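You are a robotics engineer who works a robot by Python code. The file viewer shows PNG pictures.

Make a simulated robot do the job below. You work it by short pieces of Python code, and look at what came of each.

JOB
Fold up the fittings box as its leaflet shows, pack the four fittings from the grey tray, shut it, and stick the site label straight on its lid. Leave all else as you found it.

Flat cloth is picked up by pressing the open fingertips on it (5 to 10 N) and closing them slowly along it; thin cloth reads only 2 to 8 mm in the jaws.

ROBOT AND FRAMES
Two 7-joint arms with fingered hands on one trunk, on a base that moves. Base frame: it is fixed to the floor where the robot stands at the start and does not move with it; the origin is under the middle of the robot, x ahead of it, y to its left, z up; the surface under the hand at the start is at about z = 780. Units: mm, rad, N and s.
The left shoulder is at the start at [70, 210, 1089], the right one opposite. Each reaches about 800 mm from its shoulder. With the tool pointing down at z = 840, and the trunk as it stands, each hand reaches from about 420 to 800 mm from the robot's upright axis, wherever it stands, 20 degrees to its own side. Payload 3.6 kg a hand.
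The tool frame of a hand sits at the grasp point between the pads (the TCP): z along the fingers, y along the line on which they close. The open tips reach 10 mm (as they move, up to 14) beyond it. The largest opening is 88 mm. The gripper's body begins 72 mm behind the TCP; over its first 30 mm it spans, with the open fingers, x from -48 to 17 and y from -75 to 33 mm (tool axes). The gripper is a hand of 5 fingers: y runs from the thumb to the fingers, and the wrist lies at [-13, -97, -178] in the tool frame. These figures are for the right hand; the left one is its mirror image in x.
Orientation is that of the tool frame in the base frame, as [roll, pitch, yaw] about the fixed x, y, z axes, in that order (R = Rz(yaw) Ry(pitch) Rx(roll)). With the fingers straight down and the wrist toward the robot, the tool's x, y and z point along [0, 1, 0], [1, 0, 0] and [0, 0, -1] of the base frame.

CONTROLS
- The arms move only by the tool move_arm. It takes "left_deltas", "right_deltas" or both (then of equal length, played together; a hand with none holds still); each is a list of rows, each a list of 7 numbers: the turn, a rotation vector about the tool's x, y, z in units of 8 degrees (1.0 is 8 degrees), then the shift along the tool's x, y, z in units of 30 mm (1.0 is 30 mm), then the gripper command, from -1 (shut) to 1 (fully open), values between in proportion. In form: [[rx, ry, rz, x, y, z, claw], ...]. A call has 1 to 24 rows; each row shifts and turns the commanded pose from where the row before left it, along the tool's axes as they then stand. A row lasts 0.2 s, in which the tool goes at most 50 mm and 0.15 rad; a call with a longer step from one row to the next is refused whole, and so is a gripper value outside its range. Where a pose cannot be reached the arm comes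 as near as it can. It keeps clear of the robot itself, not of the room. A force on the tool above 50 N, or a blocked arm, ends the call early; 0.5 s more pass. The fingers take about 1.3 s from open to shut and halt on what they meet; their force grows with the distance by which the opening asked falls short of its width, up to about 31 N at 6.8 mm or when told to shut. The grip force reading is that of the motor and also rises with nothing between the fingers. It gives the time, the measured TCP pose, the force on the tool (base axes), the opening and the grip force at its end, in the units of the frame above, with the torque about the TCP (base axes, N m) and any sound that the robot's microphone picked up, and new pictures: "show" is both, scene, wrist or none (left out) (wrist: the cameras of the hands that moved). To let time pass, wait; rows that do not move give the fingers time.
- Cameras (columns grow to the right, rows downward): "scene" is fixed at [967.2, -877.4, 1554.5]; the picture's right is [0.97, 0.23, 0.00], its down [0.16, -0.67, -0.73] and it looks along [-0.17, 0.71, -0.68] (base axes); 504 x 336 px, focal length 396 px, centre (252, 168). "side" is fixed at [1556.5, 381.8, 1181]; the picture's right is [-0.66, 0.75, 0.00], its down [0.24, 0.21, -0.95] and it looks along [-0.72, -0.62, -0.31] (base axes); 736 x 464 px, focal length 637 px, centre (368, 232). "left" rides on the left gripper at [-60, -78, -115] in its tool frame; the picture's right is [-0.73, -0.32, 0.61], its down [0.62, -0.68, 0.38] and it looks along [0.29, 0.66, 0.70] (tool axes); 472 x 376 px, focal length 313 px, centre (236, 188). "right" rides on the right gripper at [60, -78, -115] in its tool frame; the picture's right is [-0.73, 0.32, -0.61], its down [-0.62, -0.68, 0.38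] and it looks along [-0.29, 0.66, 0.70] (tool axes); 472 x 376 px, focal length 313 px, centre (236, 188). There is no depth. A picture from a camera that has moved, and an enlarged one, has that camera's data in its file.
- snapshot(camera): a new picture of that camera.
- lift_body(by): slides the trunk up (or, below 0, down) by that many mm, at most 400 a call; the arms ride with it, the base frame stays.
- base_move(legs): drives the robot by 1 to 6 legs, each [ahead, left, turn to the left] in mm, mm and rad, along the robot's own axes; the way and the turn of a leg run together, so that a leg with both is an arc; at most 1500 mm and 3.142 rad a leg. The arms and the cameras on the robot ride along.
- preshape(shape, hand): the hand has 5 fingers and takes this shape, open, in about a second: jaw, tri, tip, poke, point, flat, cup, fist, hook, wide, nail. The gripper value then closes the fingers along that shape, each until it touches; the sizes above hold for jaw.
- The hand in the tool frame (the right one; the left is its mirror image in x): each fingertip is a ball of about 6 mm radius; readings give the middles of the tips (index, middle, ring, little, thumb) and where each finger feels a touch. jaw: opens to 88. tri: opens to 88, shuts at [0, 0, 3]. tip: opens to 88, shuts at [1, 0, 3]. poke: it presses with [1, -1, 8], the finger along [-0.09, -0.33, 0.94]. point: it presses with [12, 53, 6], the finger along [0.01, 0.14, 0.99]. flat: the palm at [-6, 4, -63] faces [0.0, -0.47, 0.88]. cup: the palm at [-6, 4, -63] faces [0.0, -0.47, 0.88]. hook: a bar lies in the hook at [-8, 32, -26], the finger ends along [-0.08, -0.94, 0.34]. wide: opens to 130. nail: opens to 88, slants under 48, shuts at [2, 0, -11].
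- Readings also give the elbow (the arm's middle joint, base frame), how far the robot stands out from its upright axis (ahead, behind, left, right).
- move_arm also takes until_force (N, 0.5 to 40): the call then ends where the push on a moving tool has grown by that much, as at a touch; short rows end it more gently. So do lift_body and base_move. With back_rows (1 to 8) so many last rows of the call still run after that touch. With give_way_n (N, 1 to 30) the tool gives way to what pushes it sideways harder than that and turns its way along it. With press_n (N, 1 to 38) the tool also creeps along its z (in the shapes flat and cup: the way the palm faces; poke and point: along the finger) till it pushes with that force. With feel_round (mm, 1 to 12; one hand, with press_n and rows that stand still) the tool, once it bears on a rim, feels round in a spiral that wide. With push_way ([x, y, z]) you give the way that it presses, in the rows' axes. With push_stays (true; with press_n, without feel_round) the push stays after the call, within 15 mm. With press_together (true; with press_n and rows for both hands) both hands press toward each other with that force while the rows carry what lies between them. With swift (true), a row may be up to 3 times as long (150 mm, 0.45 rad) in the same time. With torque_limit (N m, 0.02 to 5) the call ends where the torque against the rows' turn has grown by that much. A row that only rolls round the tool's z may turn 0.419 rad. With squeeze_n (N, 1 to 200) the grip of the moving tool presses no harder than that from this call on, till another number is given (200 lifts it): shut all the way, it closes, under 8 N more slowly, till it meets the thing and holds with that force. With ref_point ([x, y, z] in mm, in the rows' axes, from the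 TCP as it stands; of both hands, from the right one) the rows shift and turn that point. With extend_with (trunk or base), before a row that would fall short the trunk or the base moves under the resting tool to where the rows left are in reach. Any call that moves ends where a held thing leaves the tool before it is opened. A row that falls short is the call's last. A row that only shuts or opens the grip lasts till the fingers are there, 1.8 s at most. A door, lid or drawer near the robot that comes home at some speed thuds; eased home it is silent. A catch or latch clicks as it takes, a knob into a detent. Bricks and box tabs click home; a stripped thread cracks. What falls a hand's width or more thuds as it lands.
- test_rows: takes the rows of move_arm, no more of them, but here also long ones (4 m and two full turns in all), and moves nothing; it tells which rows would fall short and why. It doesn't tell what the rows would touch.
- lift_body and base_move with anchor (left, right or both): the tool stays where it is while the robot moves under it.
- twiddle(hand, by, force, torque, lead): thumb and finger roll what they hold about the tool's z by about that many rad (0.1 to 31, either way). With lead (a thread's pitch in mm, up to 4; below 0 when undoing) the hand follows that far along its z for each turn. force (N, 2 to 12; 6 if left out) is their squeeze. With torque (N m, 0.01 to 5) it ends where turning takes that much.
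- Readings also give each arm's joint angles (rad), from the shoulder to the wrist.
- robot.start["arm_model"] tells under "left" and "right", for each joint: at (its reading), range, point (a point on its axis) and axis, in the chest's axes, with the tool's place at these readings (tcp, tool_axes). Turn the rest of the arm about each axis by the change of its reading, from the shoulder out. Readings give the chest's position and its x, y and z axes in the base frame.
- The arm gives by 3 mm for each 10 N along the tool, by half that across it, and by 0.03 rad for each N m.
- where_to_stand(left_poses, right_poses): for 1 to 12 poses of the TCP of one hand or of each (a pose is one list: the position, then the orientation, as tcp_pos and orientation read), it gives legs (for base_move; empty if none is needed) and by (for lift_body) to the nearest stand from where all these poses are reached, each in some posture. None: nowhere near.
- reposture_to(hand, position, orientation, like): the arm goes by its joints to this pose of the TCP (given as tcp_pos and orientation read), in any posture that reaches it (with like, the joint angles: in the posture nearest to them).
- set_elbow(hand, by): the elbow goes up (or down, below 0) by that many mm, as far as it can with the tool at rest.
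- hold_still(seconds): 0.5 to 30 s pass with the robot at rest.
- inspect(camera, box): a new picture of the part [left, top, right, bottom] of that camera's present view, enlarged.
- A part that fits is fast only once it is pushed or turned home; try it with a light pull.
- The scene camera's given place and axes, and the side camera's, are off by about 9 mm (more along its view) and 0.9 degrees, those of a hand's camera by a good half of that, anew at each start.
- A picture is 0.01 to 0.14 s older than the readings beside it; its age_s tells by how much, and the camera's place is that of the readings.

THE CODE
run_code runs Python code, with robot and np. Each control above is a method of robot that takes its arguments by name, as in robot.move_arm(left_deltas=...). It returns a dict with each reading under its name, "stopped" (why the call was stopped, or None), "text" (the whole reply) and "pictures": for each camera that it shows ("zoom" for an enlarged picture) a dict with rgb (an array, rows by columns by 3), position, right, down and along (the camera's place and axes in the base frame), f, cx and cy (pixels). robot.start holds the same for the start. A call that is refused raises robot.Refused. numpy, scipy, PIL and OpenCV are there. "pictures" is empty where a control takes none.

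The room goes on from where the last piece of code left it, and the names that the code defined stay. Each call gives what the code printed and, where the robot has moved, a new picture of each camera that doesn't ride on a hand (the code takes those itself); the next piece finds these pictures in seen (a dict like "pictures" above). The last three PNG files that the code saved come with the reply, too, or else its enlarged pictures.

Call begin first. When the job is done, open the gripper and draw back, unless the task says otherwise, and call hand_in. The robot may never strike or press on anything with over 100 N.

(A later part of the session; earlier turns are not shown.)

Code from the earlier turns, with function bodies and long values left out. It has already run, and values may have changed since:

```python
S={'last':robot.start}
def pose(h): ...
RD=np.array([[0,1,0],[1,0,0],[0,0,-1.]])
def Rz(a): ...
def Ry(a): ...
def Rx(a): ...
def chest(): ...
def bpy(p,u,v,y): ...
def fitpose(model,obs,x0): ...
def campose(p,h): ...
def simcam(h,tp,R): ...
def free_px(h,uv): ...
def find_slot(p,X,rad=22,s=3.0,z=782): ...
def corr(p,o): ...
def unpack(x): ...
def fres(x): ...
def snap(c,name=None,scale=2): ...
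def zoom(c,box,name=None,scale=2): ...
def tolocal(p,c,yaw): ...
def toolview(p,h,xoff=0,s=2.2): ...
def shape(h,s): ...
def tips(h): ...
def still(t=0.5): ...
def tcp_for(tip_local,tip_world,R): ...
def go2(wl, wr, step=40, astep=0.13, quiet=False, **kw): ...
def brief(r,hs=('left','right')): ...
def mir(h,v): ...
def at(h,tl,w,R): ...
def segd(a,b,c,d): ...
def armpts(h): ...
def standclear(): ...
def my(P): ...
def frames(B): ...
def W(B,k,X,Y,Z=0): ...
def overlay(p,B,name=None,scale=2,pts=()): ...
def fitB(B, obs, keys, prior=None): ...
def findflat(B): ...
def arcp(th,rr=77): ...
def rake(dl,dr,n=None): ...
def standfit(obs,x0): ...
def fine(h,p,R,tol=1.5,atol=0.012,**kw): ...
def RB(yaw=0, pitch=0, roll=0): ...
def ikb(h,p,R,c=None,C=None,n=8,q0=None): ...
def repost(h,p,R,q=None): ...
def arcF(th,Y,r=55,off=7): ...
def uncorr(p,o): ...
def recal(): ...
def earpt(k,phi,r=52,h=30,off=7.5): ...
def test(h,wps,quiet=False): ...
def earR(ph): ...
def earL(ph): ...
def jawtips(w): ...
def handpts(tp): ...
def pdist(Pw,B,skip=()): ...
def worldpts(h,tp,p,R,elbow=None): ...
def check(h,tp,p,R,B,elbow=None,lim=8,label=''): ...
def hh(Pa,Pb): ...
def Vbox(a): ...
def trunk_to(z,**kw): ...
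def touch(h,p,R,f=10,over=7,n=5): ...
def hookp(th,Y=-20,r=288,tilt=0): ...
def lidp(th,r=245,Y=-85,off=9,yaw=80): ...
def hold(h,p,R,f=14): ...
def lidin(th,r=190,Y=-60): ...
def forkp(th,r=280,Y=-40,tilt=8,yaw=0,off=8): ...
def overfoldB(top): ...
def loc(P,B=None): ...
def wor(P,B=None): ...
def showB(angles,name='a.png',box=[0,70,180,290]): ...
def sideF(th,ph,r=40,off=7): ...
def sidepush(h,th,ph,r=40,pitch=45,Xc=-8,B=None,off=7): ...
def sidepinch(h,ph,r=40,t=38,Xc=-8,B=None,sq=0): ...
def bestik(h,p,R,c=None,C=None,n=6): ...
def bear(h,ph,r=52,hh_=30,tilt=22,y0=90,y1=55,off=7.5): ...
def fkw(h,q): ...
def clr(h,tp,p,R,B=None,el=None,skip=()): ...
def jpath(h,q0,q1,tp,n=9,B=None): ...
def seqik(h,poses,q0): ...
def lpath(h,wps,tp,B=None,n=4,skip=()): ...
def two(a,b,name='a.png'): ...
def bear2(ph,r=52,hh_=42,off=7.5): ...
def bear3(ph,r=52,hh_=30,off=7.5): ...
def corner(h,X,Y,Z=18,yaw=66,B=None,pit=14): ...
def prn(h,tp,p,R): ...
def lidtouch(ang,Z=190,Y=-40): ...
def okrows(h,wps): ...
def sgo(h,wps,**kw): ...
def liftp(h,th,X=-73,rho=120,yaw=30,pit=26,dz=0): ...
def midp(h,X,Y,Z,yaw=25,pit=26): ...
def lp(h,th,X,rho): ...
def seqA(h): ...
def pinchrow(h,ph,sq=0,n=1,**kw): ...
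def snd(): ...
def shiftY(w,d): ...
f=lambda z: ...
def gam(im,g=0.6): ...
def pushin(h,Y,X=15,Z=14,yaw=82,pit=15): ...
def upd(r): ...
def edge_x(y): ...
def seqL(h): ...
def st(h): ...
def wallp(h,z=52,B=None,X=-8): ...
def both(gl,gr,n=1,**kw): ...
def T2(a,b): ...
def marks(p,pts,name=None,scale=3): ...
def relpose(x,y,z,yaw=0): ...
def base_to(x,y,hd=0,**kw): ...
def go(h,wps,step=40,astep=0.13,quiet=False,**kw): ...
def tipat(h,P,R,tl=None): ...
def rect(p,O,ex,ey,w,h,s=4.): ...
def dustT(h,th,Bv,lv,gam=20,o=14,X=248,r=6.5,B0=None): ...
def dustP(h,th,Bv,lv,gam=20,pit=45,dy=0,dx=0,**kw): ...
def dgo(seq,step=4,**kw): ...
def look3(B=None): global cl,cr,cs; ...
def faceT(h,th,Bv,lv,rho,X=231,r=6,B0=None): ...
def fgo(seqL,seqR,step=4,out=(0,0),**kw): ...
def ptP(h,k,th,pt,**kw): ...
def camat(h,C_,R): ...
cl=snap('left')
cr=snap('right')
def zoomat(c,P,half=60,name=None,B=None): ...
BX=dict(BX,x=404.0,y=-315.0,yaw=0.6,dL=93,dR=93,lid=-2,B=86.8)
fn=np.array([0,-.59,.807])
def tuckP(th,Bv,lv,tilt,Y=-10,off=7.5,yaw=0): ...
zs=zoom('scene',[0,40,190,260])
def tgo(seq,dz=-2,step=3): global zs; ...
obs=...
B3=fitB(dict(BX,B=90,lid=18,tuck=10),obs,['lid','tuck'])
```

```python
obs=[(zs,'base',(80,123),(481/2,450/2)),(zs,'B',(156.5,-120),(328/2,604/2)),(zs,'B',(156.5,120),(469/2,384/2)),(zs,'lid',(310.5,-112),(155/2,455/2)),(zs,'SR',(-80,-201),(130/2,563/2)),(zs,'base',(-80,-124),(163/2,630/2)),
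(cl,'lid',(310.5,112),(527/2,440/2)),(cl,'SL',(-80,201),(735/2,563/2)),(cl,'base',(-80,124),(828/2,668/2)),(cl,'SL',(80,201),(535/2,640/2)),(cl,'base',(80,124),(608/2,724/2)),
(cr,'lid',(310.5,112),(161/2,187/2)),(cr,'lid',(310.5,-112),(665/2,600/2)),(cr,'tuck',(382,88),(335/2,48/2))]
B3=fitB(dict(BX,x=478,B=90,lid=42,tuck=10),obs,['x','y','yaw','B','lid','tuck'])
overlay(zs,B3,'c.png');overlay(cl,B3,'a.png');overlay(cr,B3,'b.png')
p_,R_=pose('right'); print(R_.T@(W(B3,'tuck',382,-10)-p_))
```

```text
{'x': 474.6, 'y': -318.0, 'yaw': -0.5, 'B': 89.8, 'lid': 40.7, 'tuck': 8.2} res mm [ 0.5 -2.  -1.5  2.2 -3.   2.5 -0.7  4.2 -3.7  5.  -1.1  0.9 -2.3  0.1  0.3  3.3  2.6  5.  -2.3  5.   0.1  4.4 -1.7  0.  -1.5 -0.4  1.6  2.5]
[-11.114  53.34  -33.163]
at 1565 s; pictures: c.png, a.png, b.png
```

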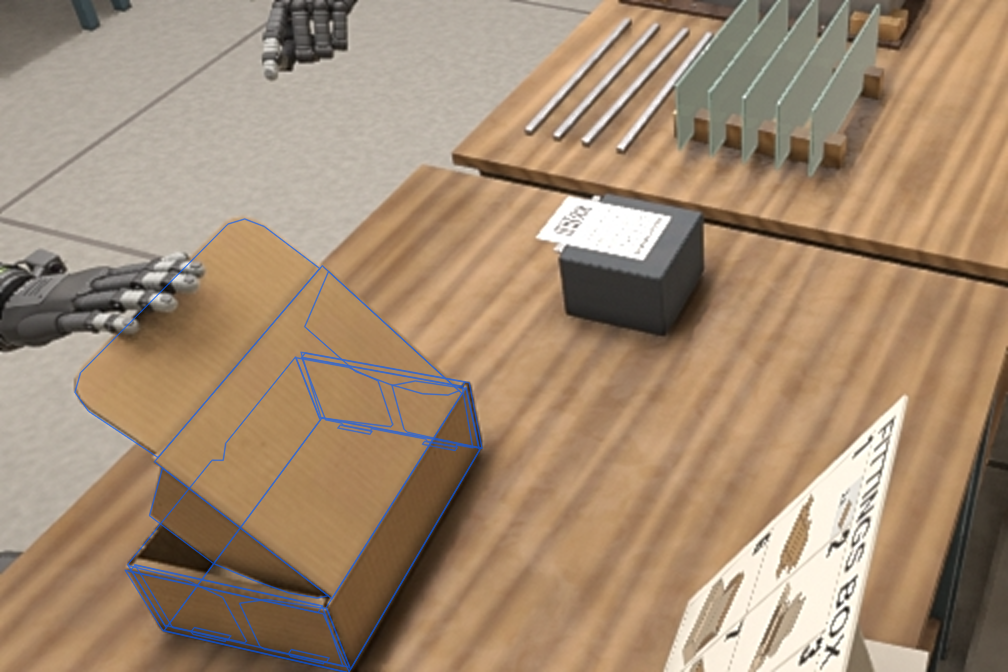

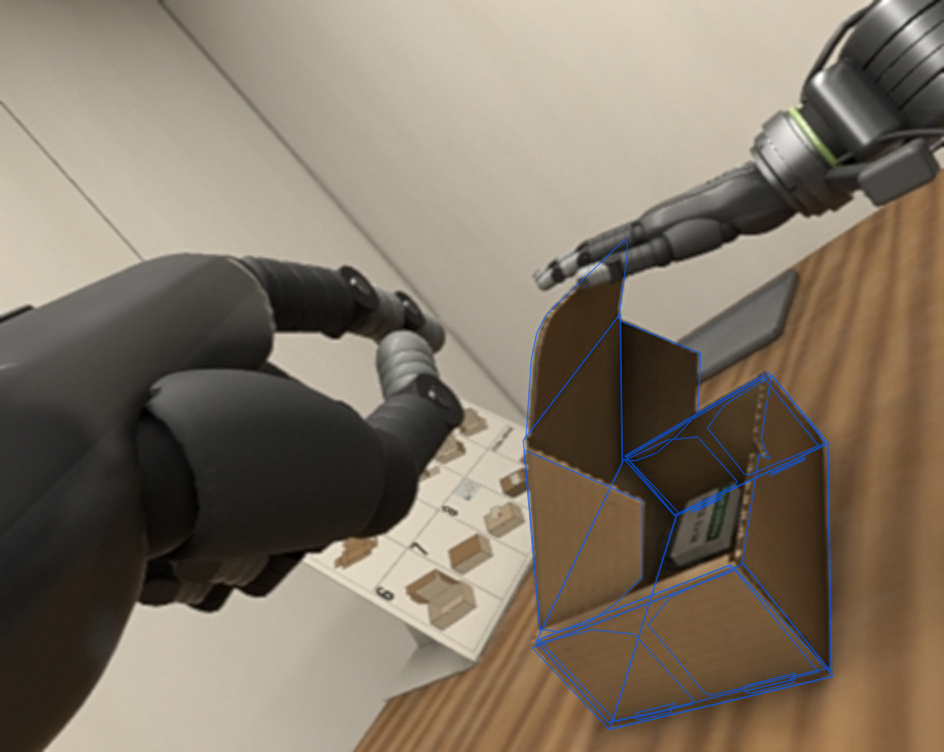

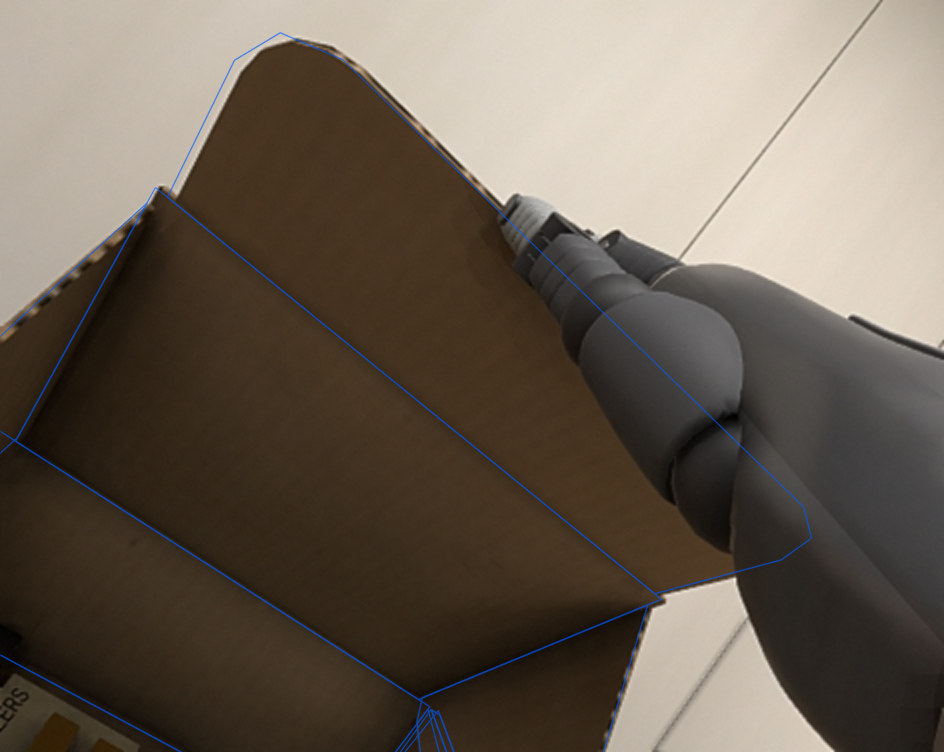

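```python
BX=dict(B3)
ET=np.array([-11,53.3,-33.2])
def edgeP(th,lv,tilt,Y=-10,Bv=None,et=None,yaw=0,roll=0):
    B=dict(BX,lid=lv,tuck=th); 
    if Bv is not None: B['B']=Bv
    R=RB(yaw,36+tilt,roll); return W(B,'tuck',382,Y)-R@(ET if et is None else et),R
wr=[edgeP(8,34,15),edgeP(7,26,12),edgeP(5,18,9),edgeP(4,11,6)]
wr.append((wr[-1][0]+[0,0,30],wr[-1][1]))
print(okrows('right',wr)[0])
r=sgo('right',wr,step=8)
r=still(0.5)
zs=zoom('scene',[0,40,190,260]); overlay(zs,dict(BX,lid=12,tuck=3),'c.png')
def stopP(X=87.5,Y=98,Z=55,yaw=-85,pit=14,roll=0): return tipat('left',wor([X,Y,Z]),RB(yaw,pit,roll))
def pushP(th,lv,rho=55,Y=80,yaw=30,pit=45,r=6.5,Bv=None):
    B=dict(BX,lid=lv,tuck=th)
    if Bv is not None: B['B']=Bv
    return tipat('right',W(B,'tuck',310.5+rho,Y,-(1+r)),RB(yaw,pit))
for bx,by,hd in ((-60,-290,0),(-10,-290,0),(-10,-260,-10),(30,-260,-10)):
    c=np.array([bx,by,1224.]);C=Rz(hd)
    print(bx,by,hd)
    for nm,h,(p_,R_) in (('stop','left',stopP()),('e0','right',edgeP(4,12,8,Y=50)),('e1','right',edgeP(98,8,25,Y=50)),('p0','right',pushP(70,12)),('p1','right',pushP(98,66))):
        L=ikb(h,p_,R_,c=c,C=C,n=3); print('   ',nm,L[0][:2],L[0][2].round(2),L[0][3].round(0),(p_+R_@[-13 if h=='right' else 13,-97,-178]).round(0))
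```

```text
True
t=1569.5 stop=-
  right p=[ 490.2 -316.7 1047.4] o=[ 2.413 -0.003  1.566] F=[-1.1  1.3 -0.6] w=0.0 gf=0.0
-60 -290 0
    stop (13.8, 0.16) [ 1.1   0.16 -1.08  0.2   2.03 -1.22 -1.82] [ 288.  -56. 1098.] [573. -31. 973.]
    e0 (0.0, 0.32) [ 0.3  -0.08 -0.74  1.89 -0.8  -1.09  0.77] [ 118. -455.  940.] [ 295. -268. 1078.]
    e1 (0.0, 0.47) [ 0.19  0.07 -0.92  1.62 -1.46 -0.93  1.53] [  85. -498.  926.] [ 265. -268.  931.]
    p0 (0.0, 0.42) [ 0.34  0.42 -0.85  2.09 -0.25 -0.73  0.76] [ 123. -605.  959.] [ 280. -374. 1045.]
    p1 (0.0, 0.66) [ 0.01  0.42 -0.93  1.85 -1.1  -0.45  1.41] [  29. -605.  936.] [ 202. -373.  891.]
-10 -290 0
    stop (0.0, 0.45) [ 1.15  0.46 -1.67  0.78 -0.61  0.96  1.43] [ 319.   32. 1105.] [573. -31. 973.]
    e0 (0.0, 0.3) [ 0.14 -0.1  -0.78  2.04 -0.9  -1.1   0.71] [ 120. -448.  927.] [ 295. -268. 1078.]
    e1 (0.0, 0.47) [ 0.05  0.08 -0.93  1.75 -1.54 -0.94  1.5 ] [  91. -503.  918.] [ 265. -268.  931.]
    p0 (0.0, 0.27) [ 0.17  0.41 -0.82  2.24 -0.32 -0.77  0.69] [ 128. -602.  942.] [ 280. -374. 1045.]
    p1 (0.0, 0.57) [-0.01  0.51 -1.07  1.95 -1.22 -0.59  1.52] [  68. -627.  944.] [ 202. -373.  891.]
-10 -260 -10
    stop (0.0, 0.55) [ 0.97  0.74 -1.37  1.09 -0.88  0.86  1.63] [ 329.   82. 1090.] [573. -31. 973.]
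    e0 (0.0, 0.31) [ 0.22 -0.09 -0.88  1.99 -0.78 -1.08  0.72] [ 112. -444.  932.] [ 295. -268. 1078.]
    e1 (0.0, 0.48) [ 0.12  0.08 -1.02  1.71 -1.5  -0.86  1.51] [  71. -486.  921.] [ 265. -268.  931.]
    p0 (0.0, 0.35) [ 0.34  0.41 -0.96  2.16 -0.21 -0.71  0.71] [ 114. -597.  956.] [ 280. -374. 1045.]
    p1 (0.0, 0.61) [-0.04  0.44 -0.99  1.91 -1.11 -0.35  1.35] [   7. -587.  936.] [ 202. -373.  891.]
30 -260 -10
    stop (0.0, 0.66) [ 0.91  0.85 -1.37  1.33 -0.95  0.75  1.72] [ 347.  114. 1092.] [573. -31. 973.]
    e0 (0.0, 0.3) [ 0.07 -0.1  -0.9   2.1  -0.86 -1.07  0.65] [ 109. -434.  924.] [ 295. -268. 1078.]
    e1 (0.0, 0.52) [ 0.02  0.12 -1.05  1.81 -1.55 -0.89  1.5 ] [  80. -494.  917.] [ 265. -268.  931.]
    p0 (0.0, 0.23) [ 0.19  0.42 -0.93  2.28 -0.26 -0.73  0.63] [ 114. -592.  943.] [ 280. -374. 1045.]
    p1 (0.0, 0.53) [-0.06  0.52 -1.1   1.98 -1.26 -0.45  1.49] [  34. -606.  945.] [ 202. -373.  891.]
at 1570 s; pictures: scene, side, c.png
```

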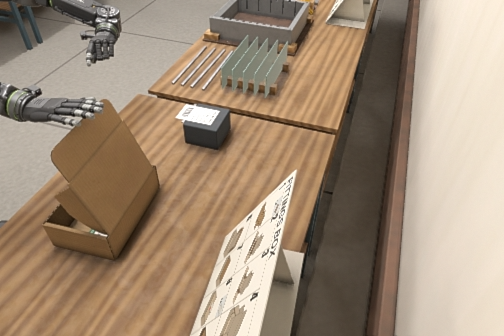

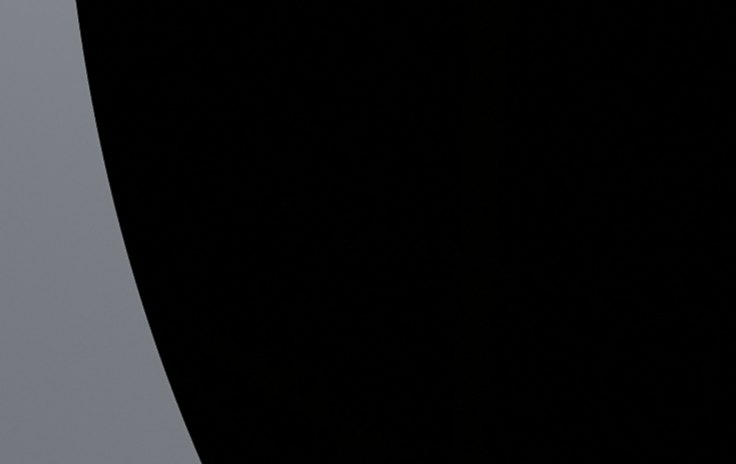

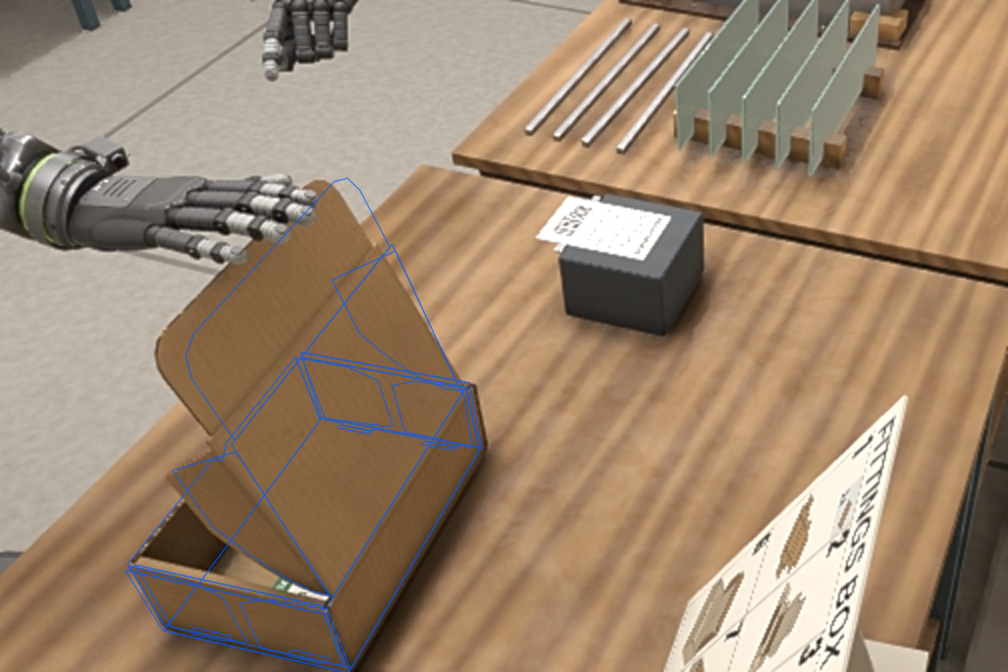

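```python
BX=dict(BX,x=476,lid=19,tuck=3)
r=base_to(-10,-260,-10,anchor='right')
print(pose('left')[0],pose('right')[0],S['last']['left_joint angles'],S['last']['right_joint angles'],S['last']['chest position'])
pS,RS=stopP(X=105,Y=110,Z=110)
for e,m,q,el in ikb('left',pS,RS,n=6): print(e,m,q.round(2),el.round(0))
wl=[stopP(X=100,Y=180,Z=160),stopP(X=105,Y=110,Z=110),stopP(X=97,Y=98,Z=55),stopP()]
print(okrows('left',wl)); lpath('left',wl,'point',BX); print([prn('left','point',*w_) for w_ in wl])
```

```text
base None [-14.4, -258.1, -0.179]
[ 514.   -55.5 1009.5] [ 489.7 -320.2 1047.2] [0.372, 1.255, -0.569, 1.564, -0.36, 1.009, 1.454] [0.475, 0.182, -0.932, 2.159, -0.497, -1.325, 0.819] [-11.8, -257.5, 1223.7]
0.0 0.52 [ 1.15  0.79 -1.5   1.12 -0.78  0.9   1.68] [ 341.   94. 1129.]
0.0 0.5 [ 1.12  0.79 -1.44  1.12 -0.83  0.91  1.7 ] [ 338.   94. 1123.]
0.0 0.48 [ 1.09  0.79 -1.39  1.12 -0.88  0.93  1.72] [ 336.   93. 1118.]
0.0 0.42 [ 0.99  0.77 -1.2   1.12  2.11 -0.99 -1.37] [ 330.   91. 1100.]
0.0 0.38 [ 0.94  0.75 -1.09  1.12  2.03 -1.03 -1.35] [ 326.   88. 1091.]
0.0 0.29 [ 0.83  0.7  -0.87  1.12  1.86 -1.12 -1.31] [ 319.   79. 1069.]
(True, 'every row is in reach\nleft fingertips at the last pose, as now bent (base frame): [[563.0, -222.0, 838.0], [578.0, -151.0, 871.0], [590.0, -147.0, 875.0], [600.0, -145.0, 877.0], [558.0, -190.0, 854.0]]')
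[('dL', 75, 0, 155), ('lid', 28, 0, 105), ('SL', 5, 4, 50), ('SL', -3, 4, 50)]
[np.float64(96.0), np.float64(95.0), np.float64(54.0), np.float64(54.0)]
at 1575 s; pictures: scene, side
```

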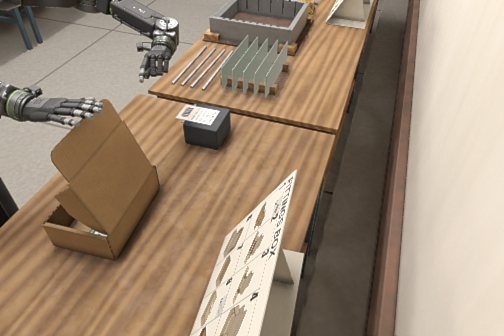

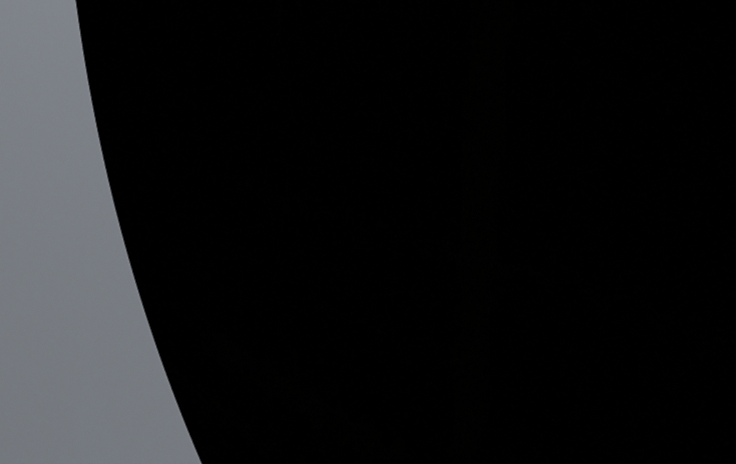

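```python
wl=[stopP(X=100,Y=180,Z=160,yaw=-90),stopP(X=108,Y=105,Z=110,yaw=-95),stopP(X=97,Y=92,Z=58,yaw=-95)]
print(okrows('left',wl)[0]); lpath('left',wl,'point',BX)
r=sgo('left',wl,step=20); fine('left',*wl[-1]); print(loc(tips('left')[0]),loc(tips('left')[4]),S['last']['left_joint angles'])
look3(BX); zs=zoom('scene',[20,60,210,280]); overlay(zs,BX,'c.png')
```

```text
True
[('dL', 75, 0, 155), ('lid', 31, 0, 105), ('SL', 9, 4, 53)]
t=1578.4 stop=-
  left p=[ 590.3 -177.6  828.5] o=[ 2.896 -0.005 -0.095] F=[-0.5  0.3 -0.4] w=0.0 gf=0.1
[96.985 92.671 60.273] [ 96.647 125.372  74.483] [0.929, 0.529, -1.028, 0.757, -1.141, 1.223, 1.499]
at 1580 s; pictures: scene, side, a.png, b.png, c.png
```

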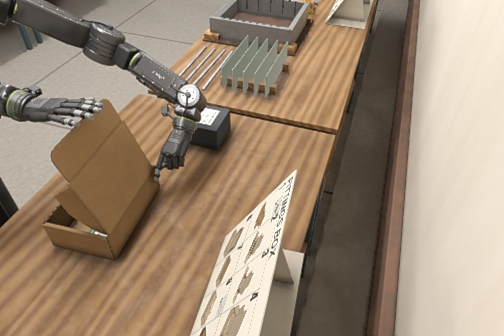

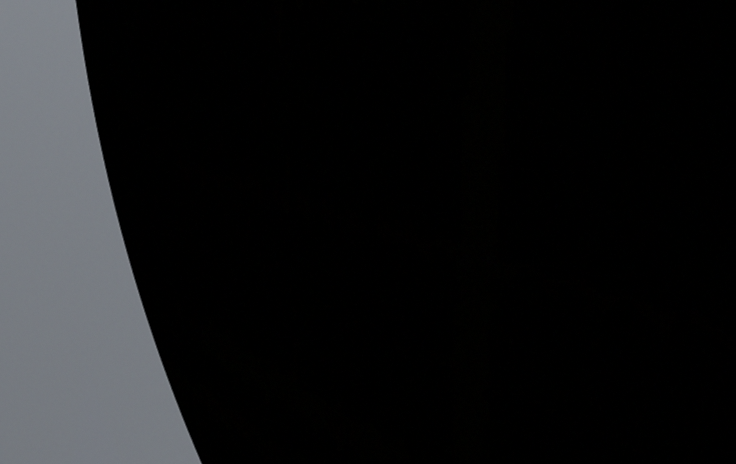

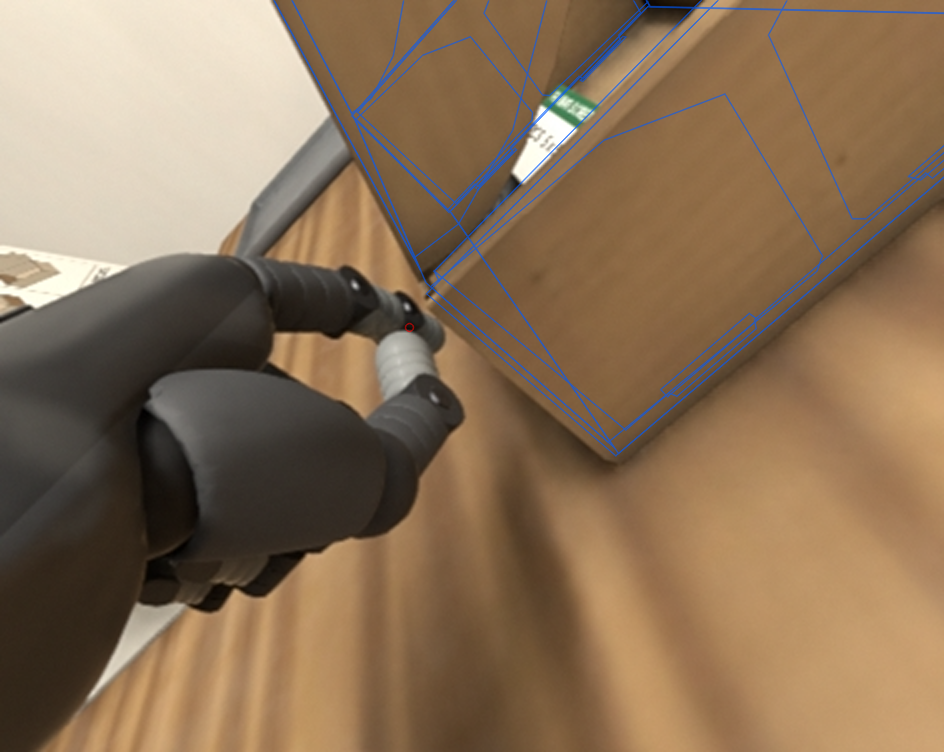

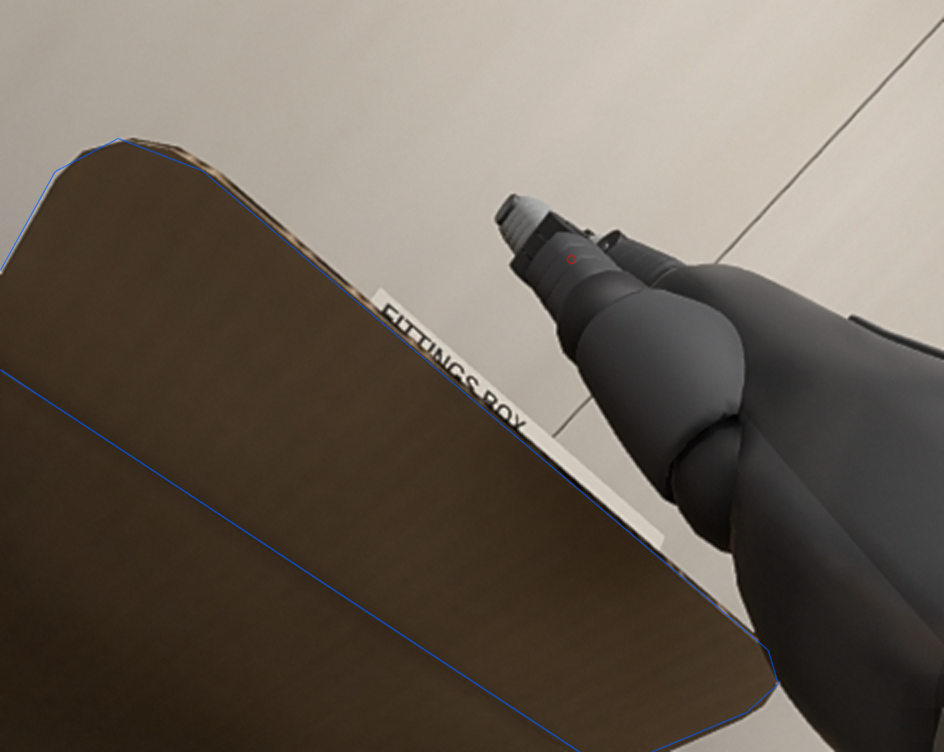

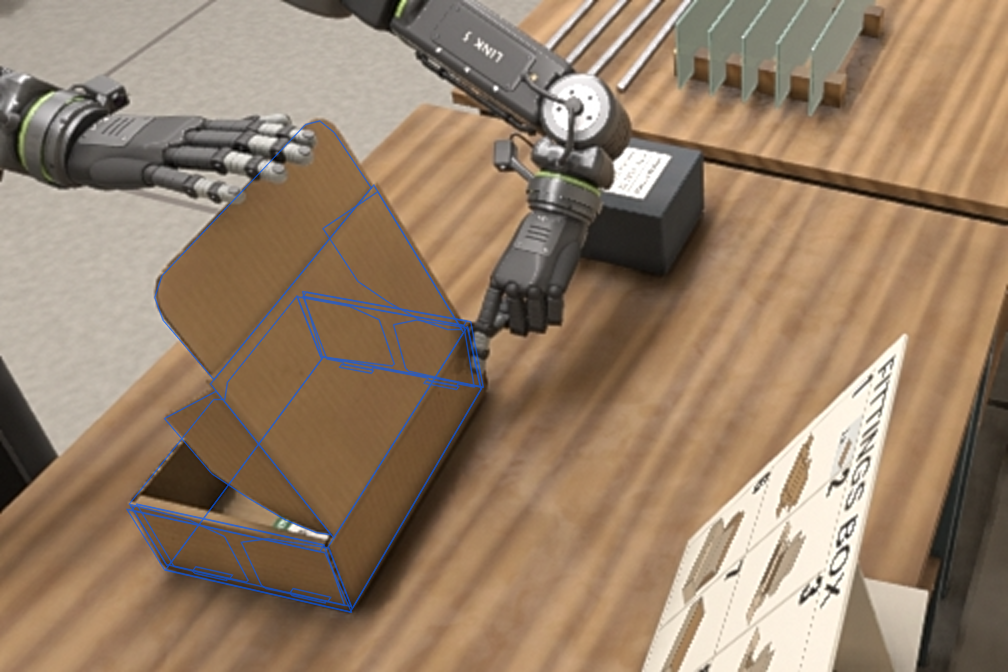

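```python
r=go('left',[stopP(X=88.5,Y=92,Z=58,yaw=-95)],step=3); print(loc(tips('left')[0]))
def edgeP(th,lv,tilt,Y=50,Bv=None,et=np.array([-9,53,-35.]),yaw=12,off=0):
    B=dict(BX,lid=lv,tuck=th); 
    if Bv is not None: B['B']=Bv
    R=Rz(BX['yaw'])@Ry(-tilt)@Rz(yaw)@Ry(-36)@RD
    return W(B,'tuck',382,Y)-R@(et+fn*off),R
wr=[edgeP(3,19,12,off=30),edgeP(3,19,16,off=8)]
eseq=[(8,26,20),(20,24,23),(35,21,26),(50,19,28),(70,17,31),(98,15,35)]
print(okrows('right',wr+[edgeP(*a) for a in eseq])[0]); lpath('right',wr,'flat',BX)
for a in eseq: print(a,clr('right','flat',*edgeP(*a),dict(BX,lid=a[1],tuck=a[0]),skip=('tuck',)))
r=sgo('right',wr,step=12)
r=go('right',[edgeP(3,19,16,off=-6)],step=2,until_force=2.5)
print(pose('right')[0]-edgeP(3,19,16)[0])
look3(BX); zs=zoom('scene',[20,60,210,280]); overlay(zs,BX,'c.png')
```

```text
t=1580.7 stop=-
  left p=[ 581.5 -177.9  825.7] o=[ 2.896 -0.002 -0.096] F=[0.3 0.7 1. ] w=0.0 gf=0.1 touch=[None, None, None, None, [-20.7, 26.3, -21.7]]
[88.565 90.297 58.01 ]
True
[('tuck', 16, 14, 254), ('tuck', 5, 11, 220)]
(8, 26, 20) ('lid', 65, 3, 184)
(20, 24, 23) ('lid', 63, 3, 168)
(35, 21, 26) ('lid', 60, 2, 150)
(50, 19, 28) ('lid', 53, 2, 131)
(70, 17, 31) ('lid', 43, 1, 101)
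(98, 15, 35) ('dL', 23, 4, 58)
t=1582.8 stop=-
  right p=[ 470.1 -262.6 1015.5] o=[2.239 0.058 1.761] F=[ 0.9 -0.7  0.5] w=0.0 gf=0.0
t=1584.4 stop=stopped in row 6 (right hand): the force on the tool changed by as much as was asked; the commanded pose now l
  right p=[ 473.6 -263.8 1012.3] o=[2.237 0.061 1.757] F=[-0.5  1.   0.7] w=0.0 gf=0.0 touch=[None, None, None, [-43.5, 45.2, -36.5], None]
[0.418 0.008 4.824]
at 1584 s; pictures: scene, side, a.png, b.png, c.png
```

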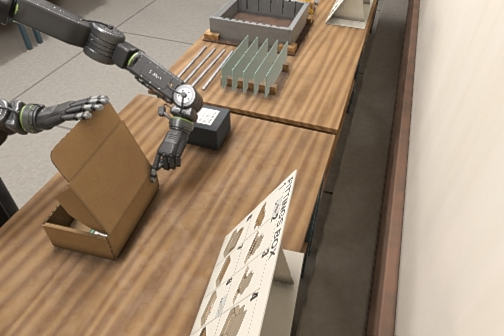

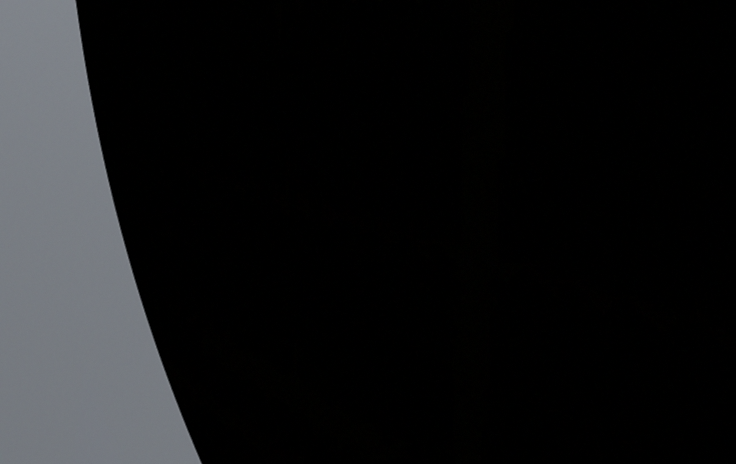

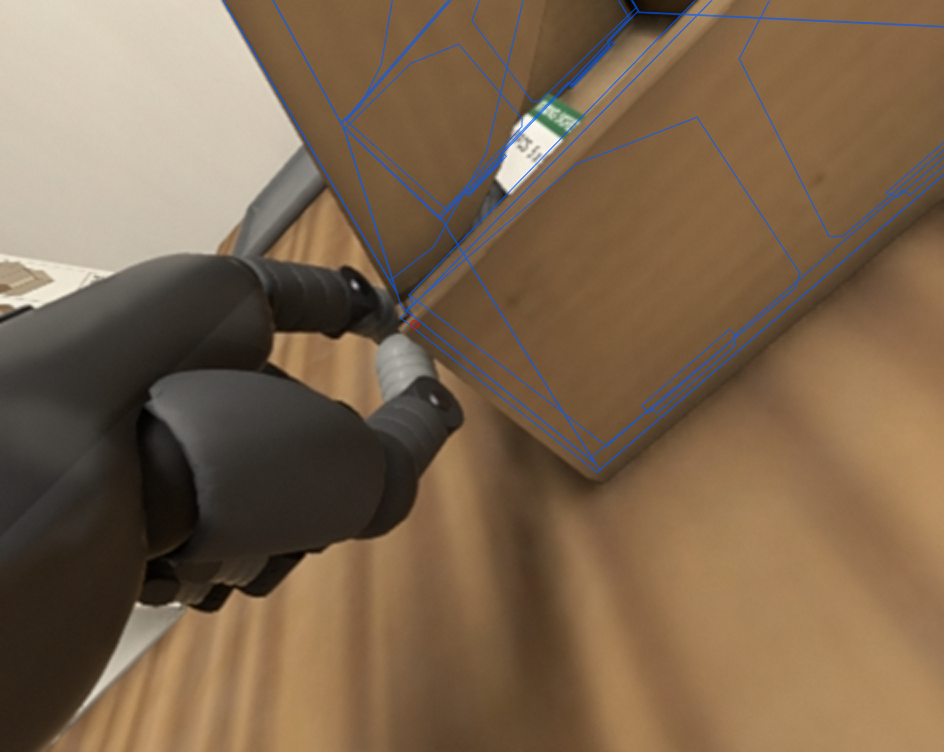

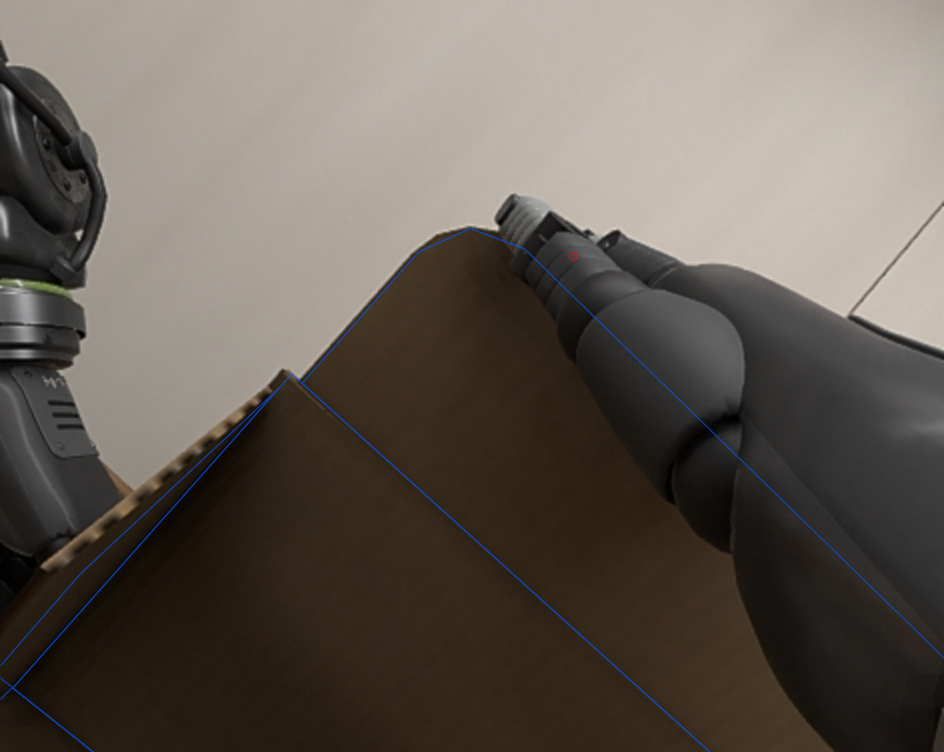

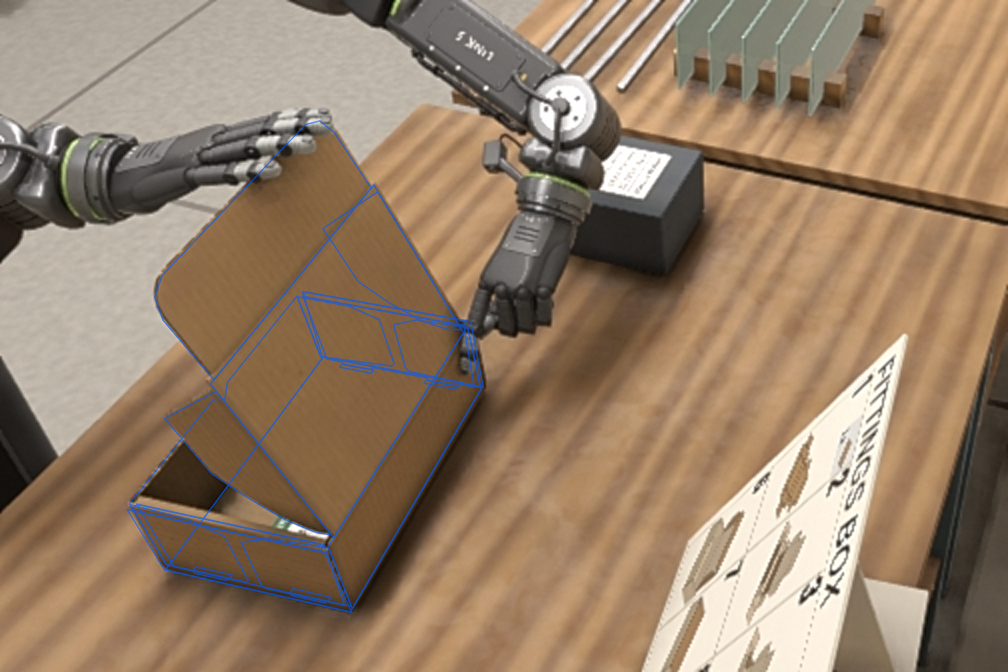

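```python
def edgeP(th,lv,tilt,Y=50,Bv=None,et=np.array([-9,53,-35.]),yaw=12,off=0,rx=-3):
    B=dict(BX,lid=lv,tuck=th); 
    if Bv is not None: B['B']=Bv
    R=Rz(BX['yaw'])@Ry(-tilt)@Rx(rx)@Rz(yaw)@Ry(-36)@RD
    return W(B,'tuck',382,Y)-R@(et+fn*off),R
def ego(seq,step=2.5,**kw):
    wr=[edgeP(*a,**kw) for a in seq]
    r=go('right',wr,step=step,astep=0.04,until_force=26)
    r=still(0.5); print(r['right_mean force'],r['left_mean force'],r.get('right_touch'),pose('right')[0]-wr[-1][0])
    a=seq[-1]; Bt=dict(BX,lid=a[1],tuck=a[0])
    global zs
    look3(Bt); zs=zoom('scene',[20,60,210,280]); overlay(zs,Bt,'c.png')
ego([(5,21,18),(10,22,20),(22,20,21),(35,17,22),(50,13,23)])
```

```text
t=1588.8 stop=-
  right p=[ 453.9 -266.4  983.8] o=[2.108 0.127 1.743] F=[-8.6 -0.5 16.6] w=0.0 gf=0.1 touch=[[10.2, 63.0, -36.1], [-8.8, 60.6, -37.7], [-26.8, 55.6, -38.8], [-45.2, 51.2, -41.1], None]
[-4.13, -0.27, 6.9] [4.14, 0.44, -0.38] [[10.2, 57.8, -31.6], None, None, [-44.6, 47.5, -35.8], None] [-2.488 -0.294  1.568]
at 1590 s; pictures: scene, side, a.png, b.png, c.png
```

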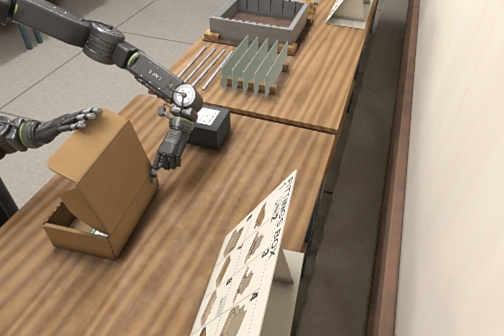

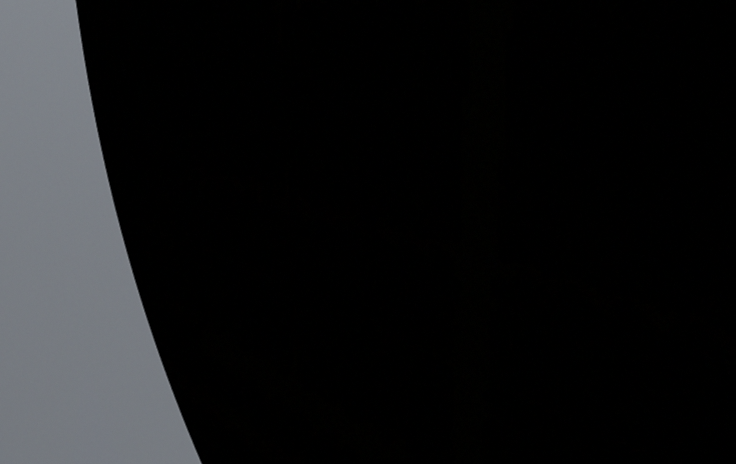

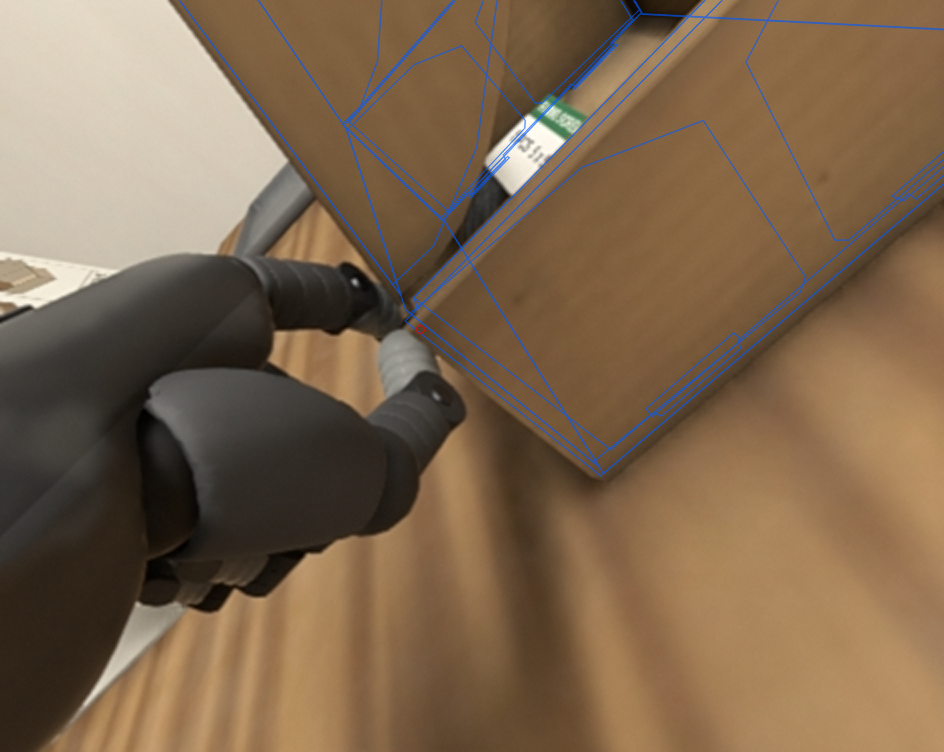

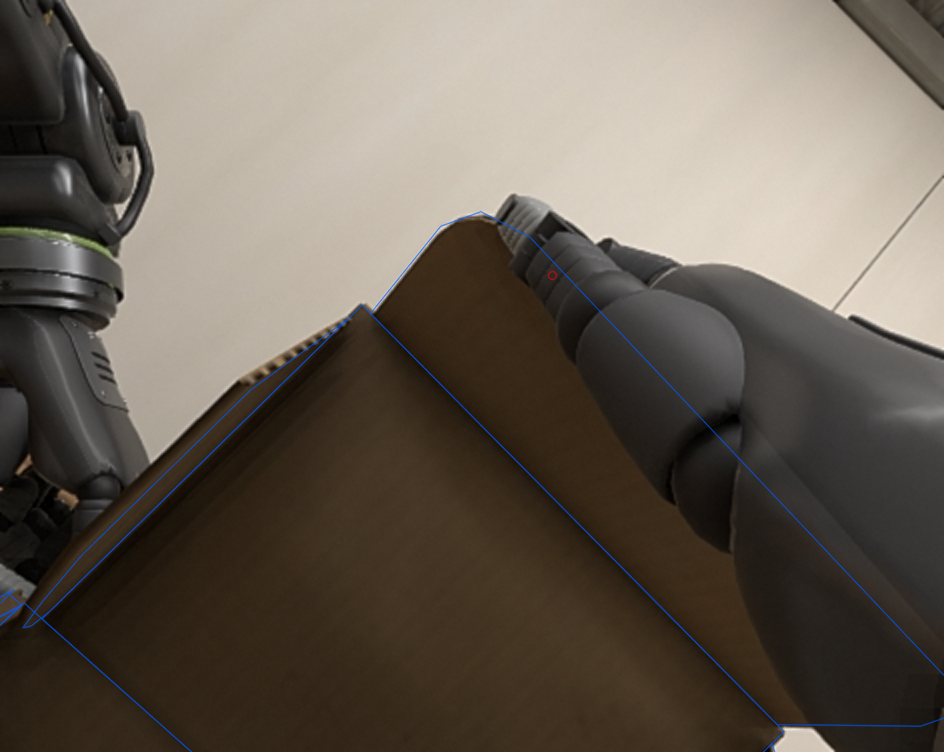

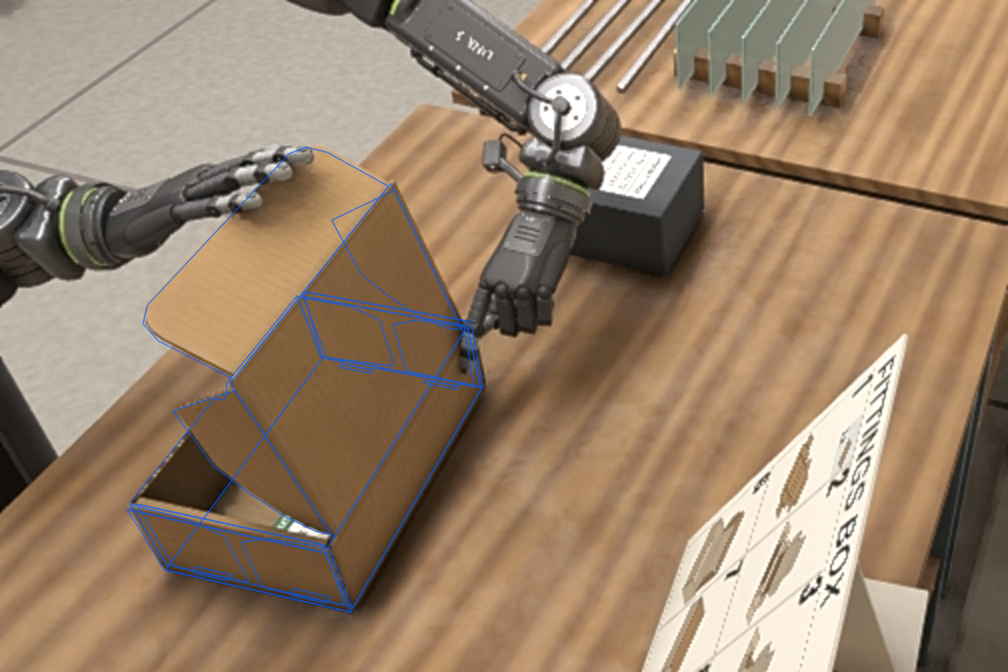

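```python
ego([(60,13,26),(72,13,29),(84,13,32),(96,13,35)],step=4)
```

```text
t=1593.3 stop=-
  right p=[ 467.6 -266.4  922.4] o=[1.923 0.159 1.704] F=[-1.4 -1.2  1.9] w=80.8 gf=0.0 touch=[[9.8, 58.1, -35.5], None, None, [-43.5, 48.1, -39.6], None]
[-2.56, 0.12, 2.15] [1.1, -0.29, 0.43] [[10.2, 58.5, -33.7], None, None, None, None] [-1.095  0.687 -1.318]
at 1594 s; pictures: scene, side, a.png, b.png, c.png
```

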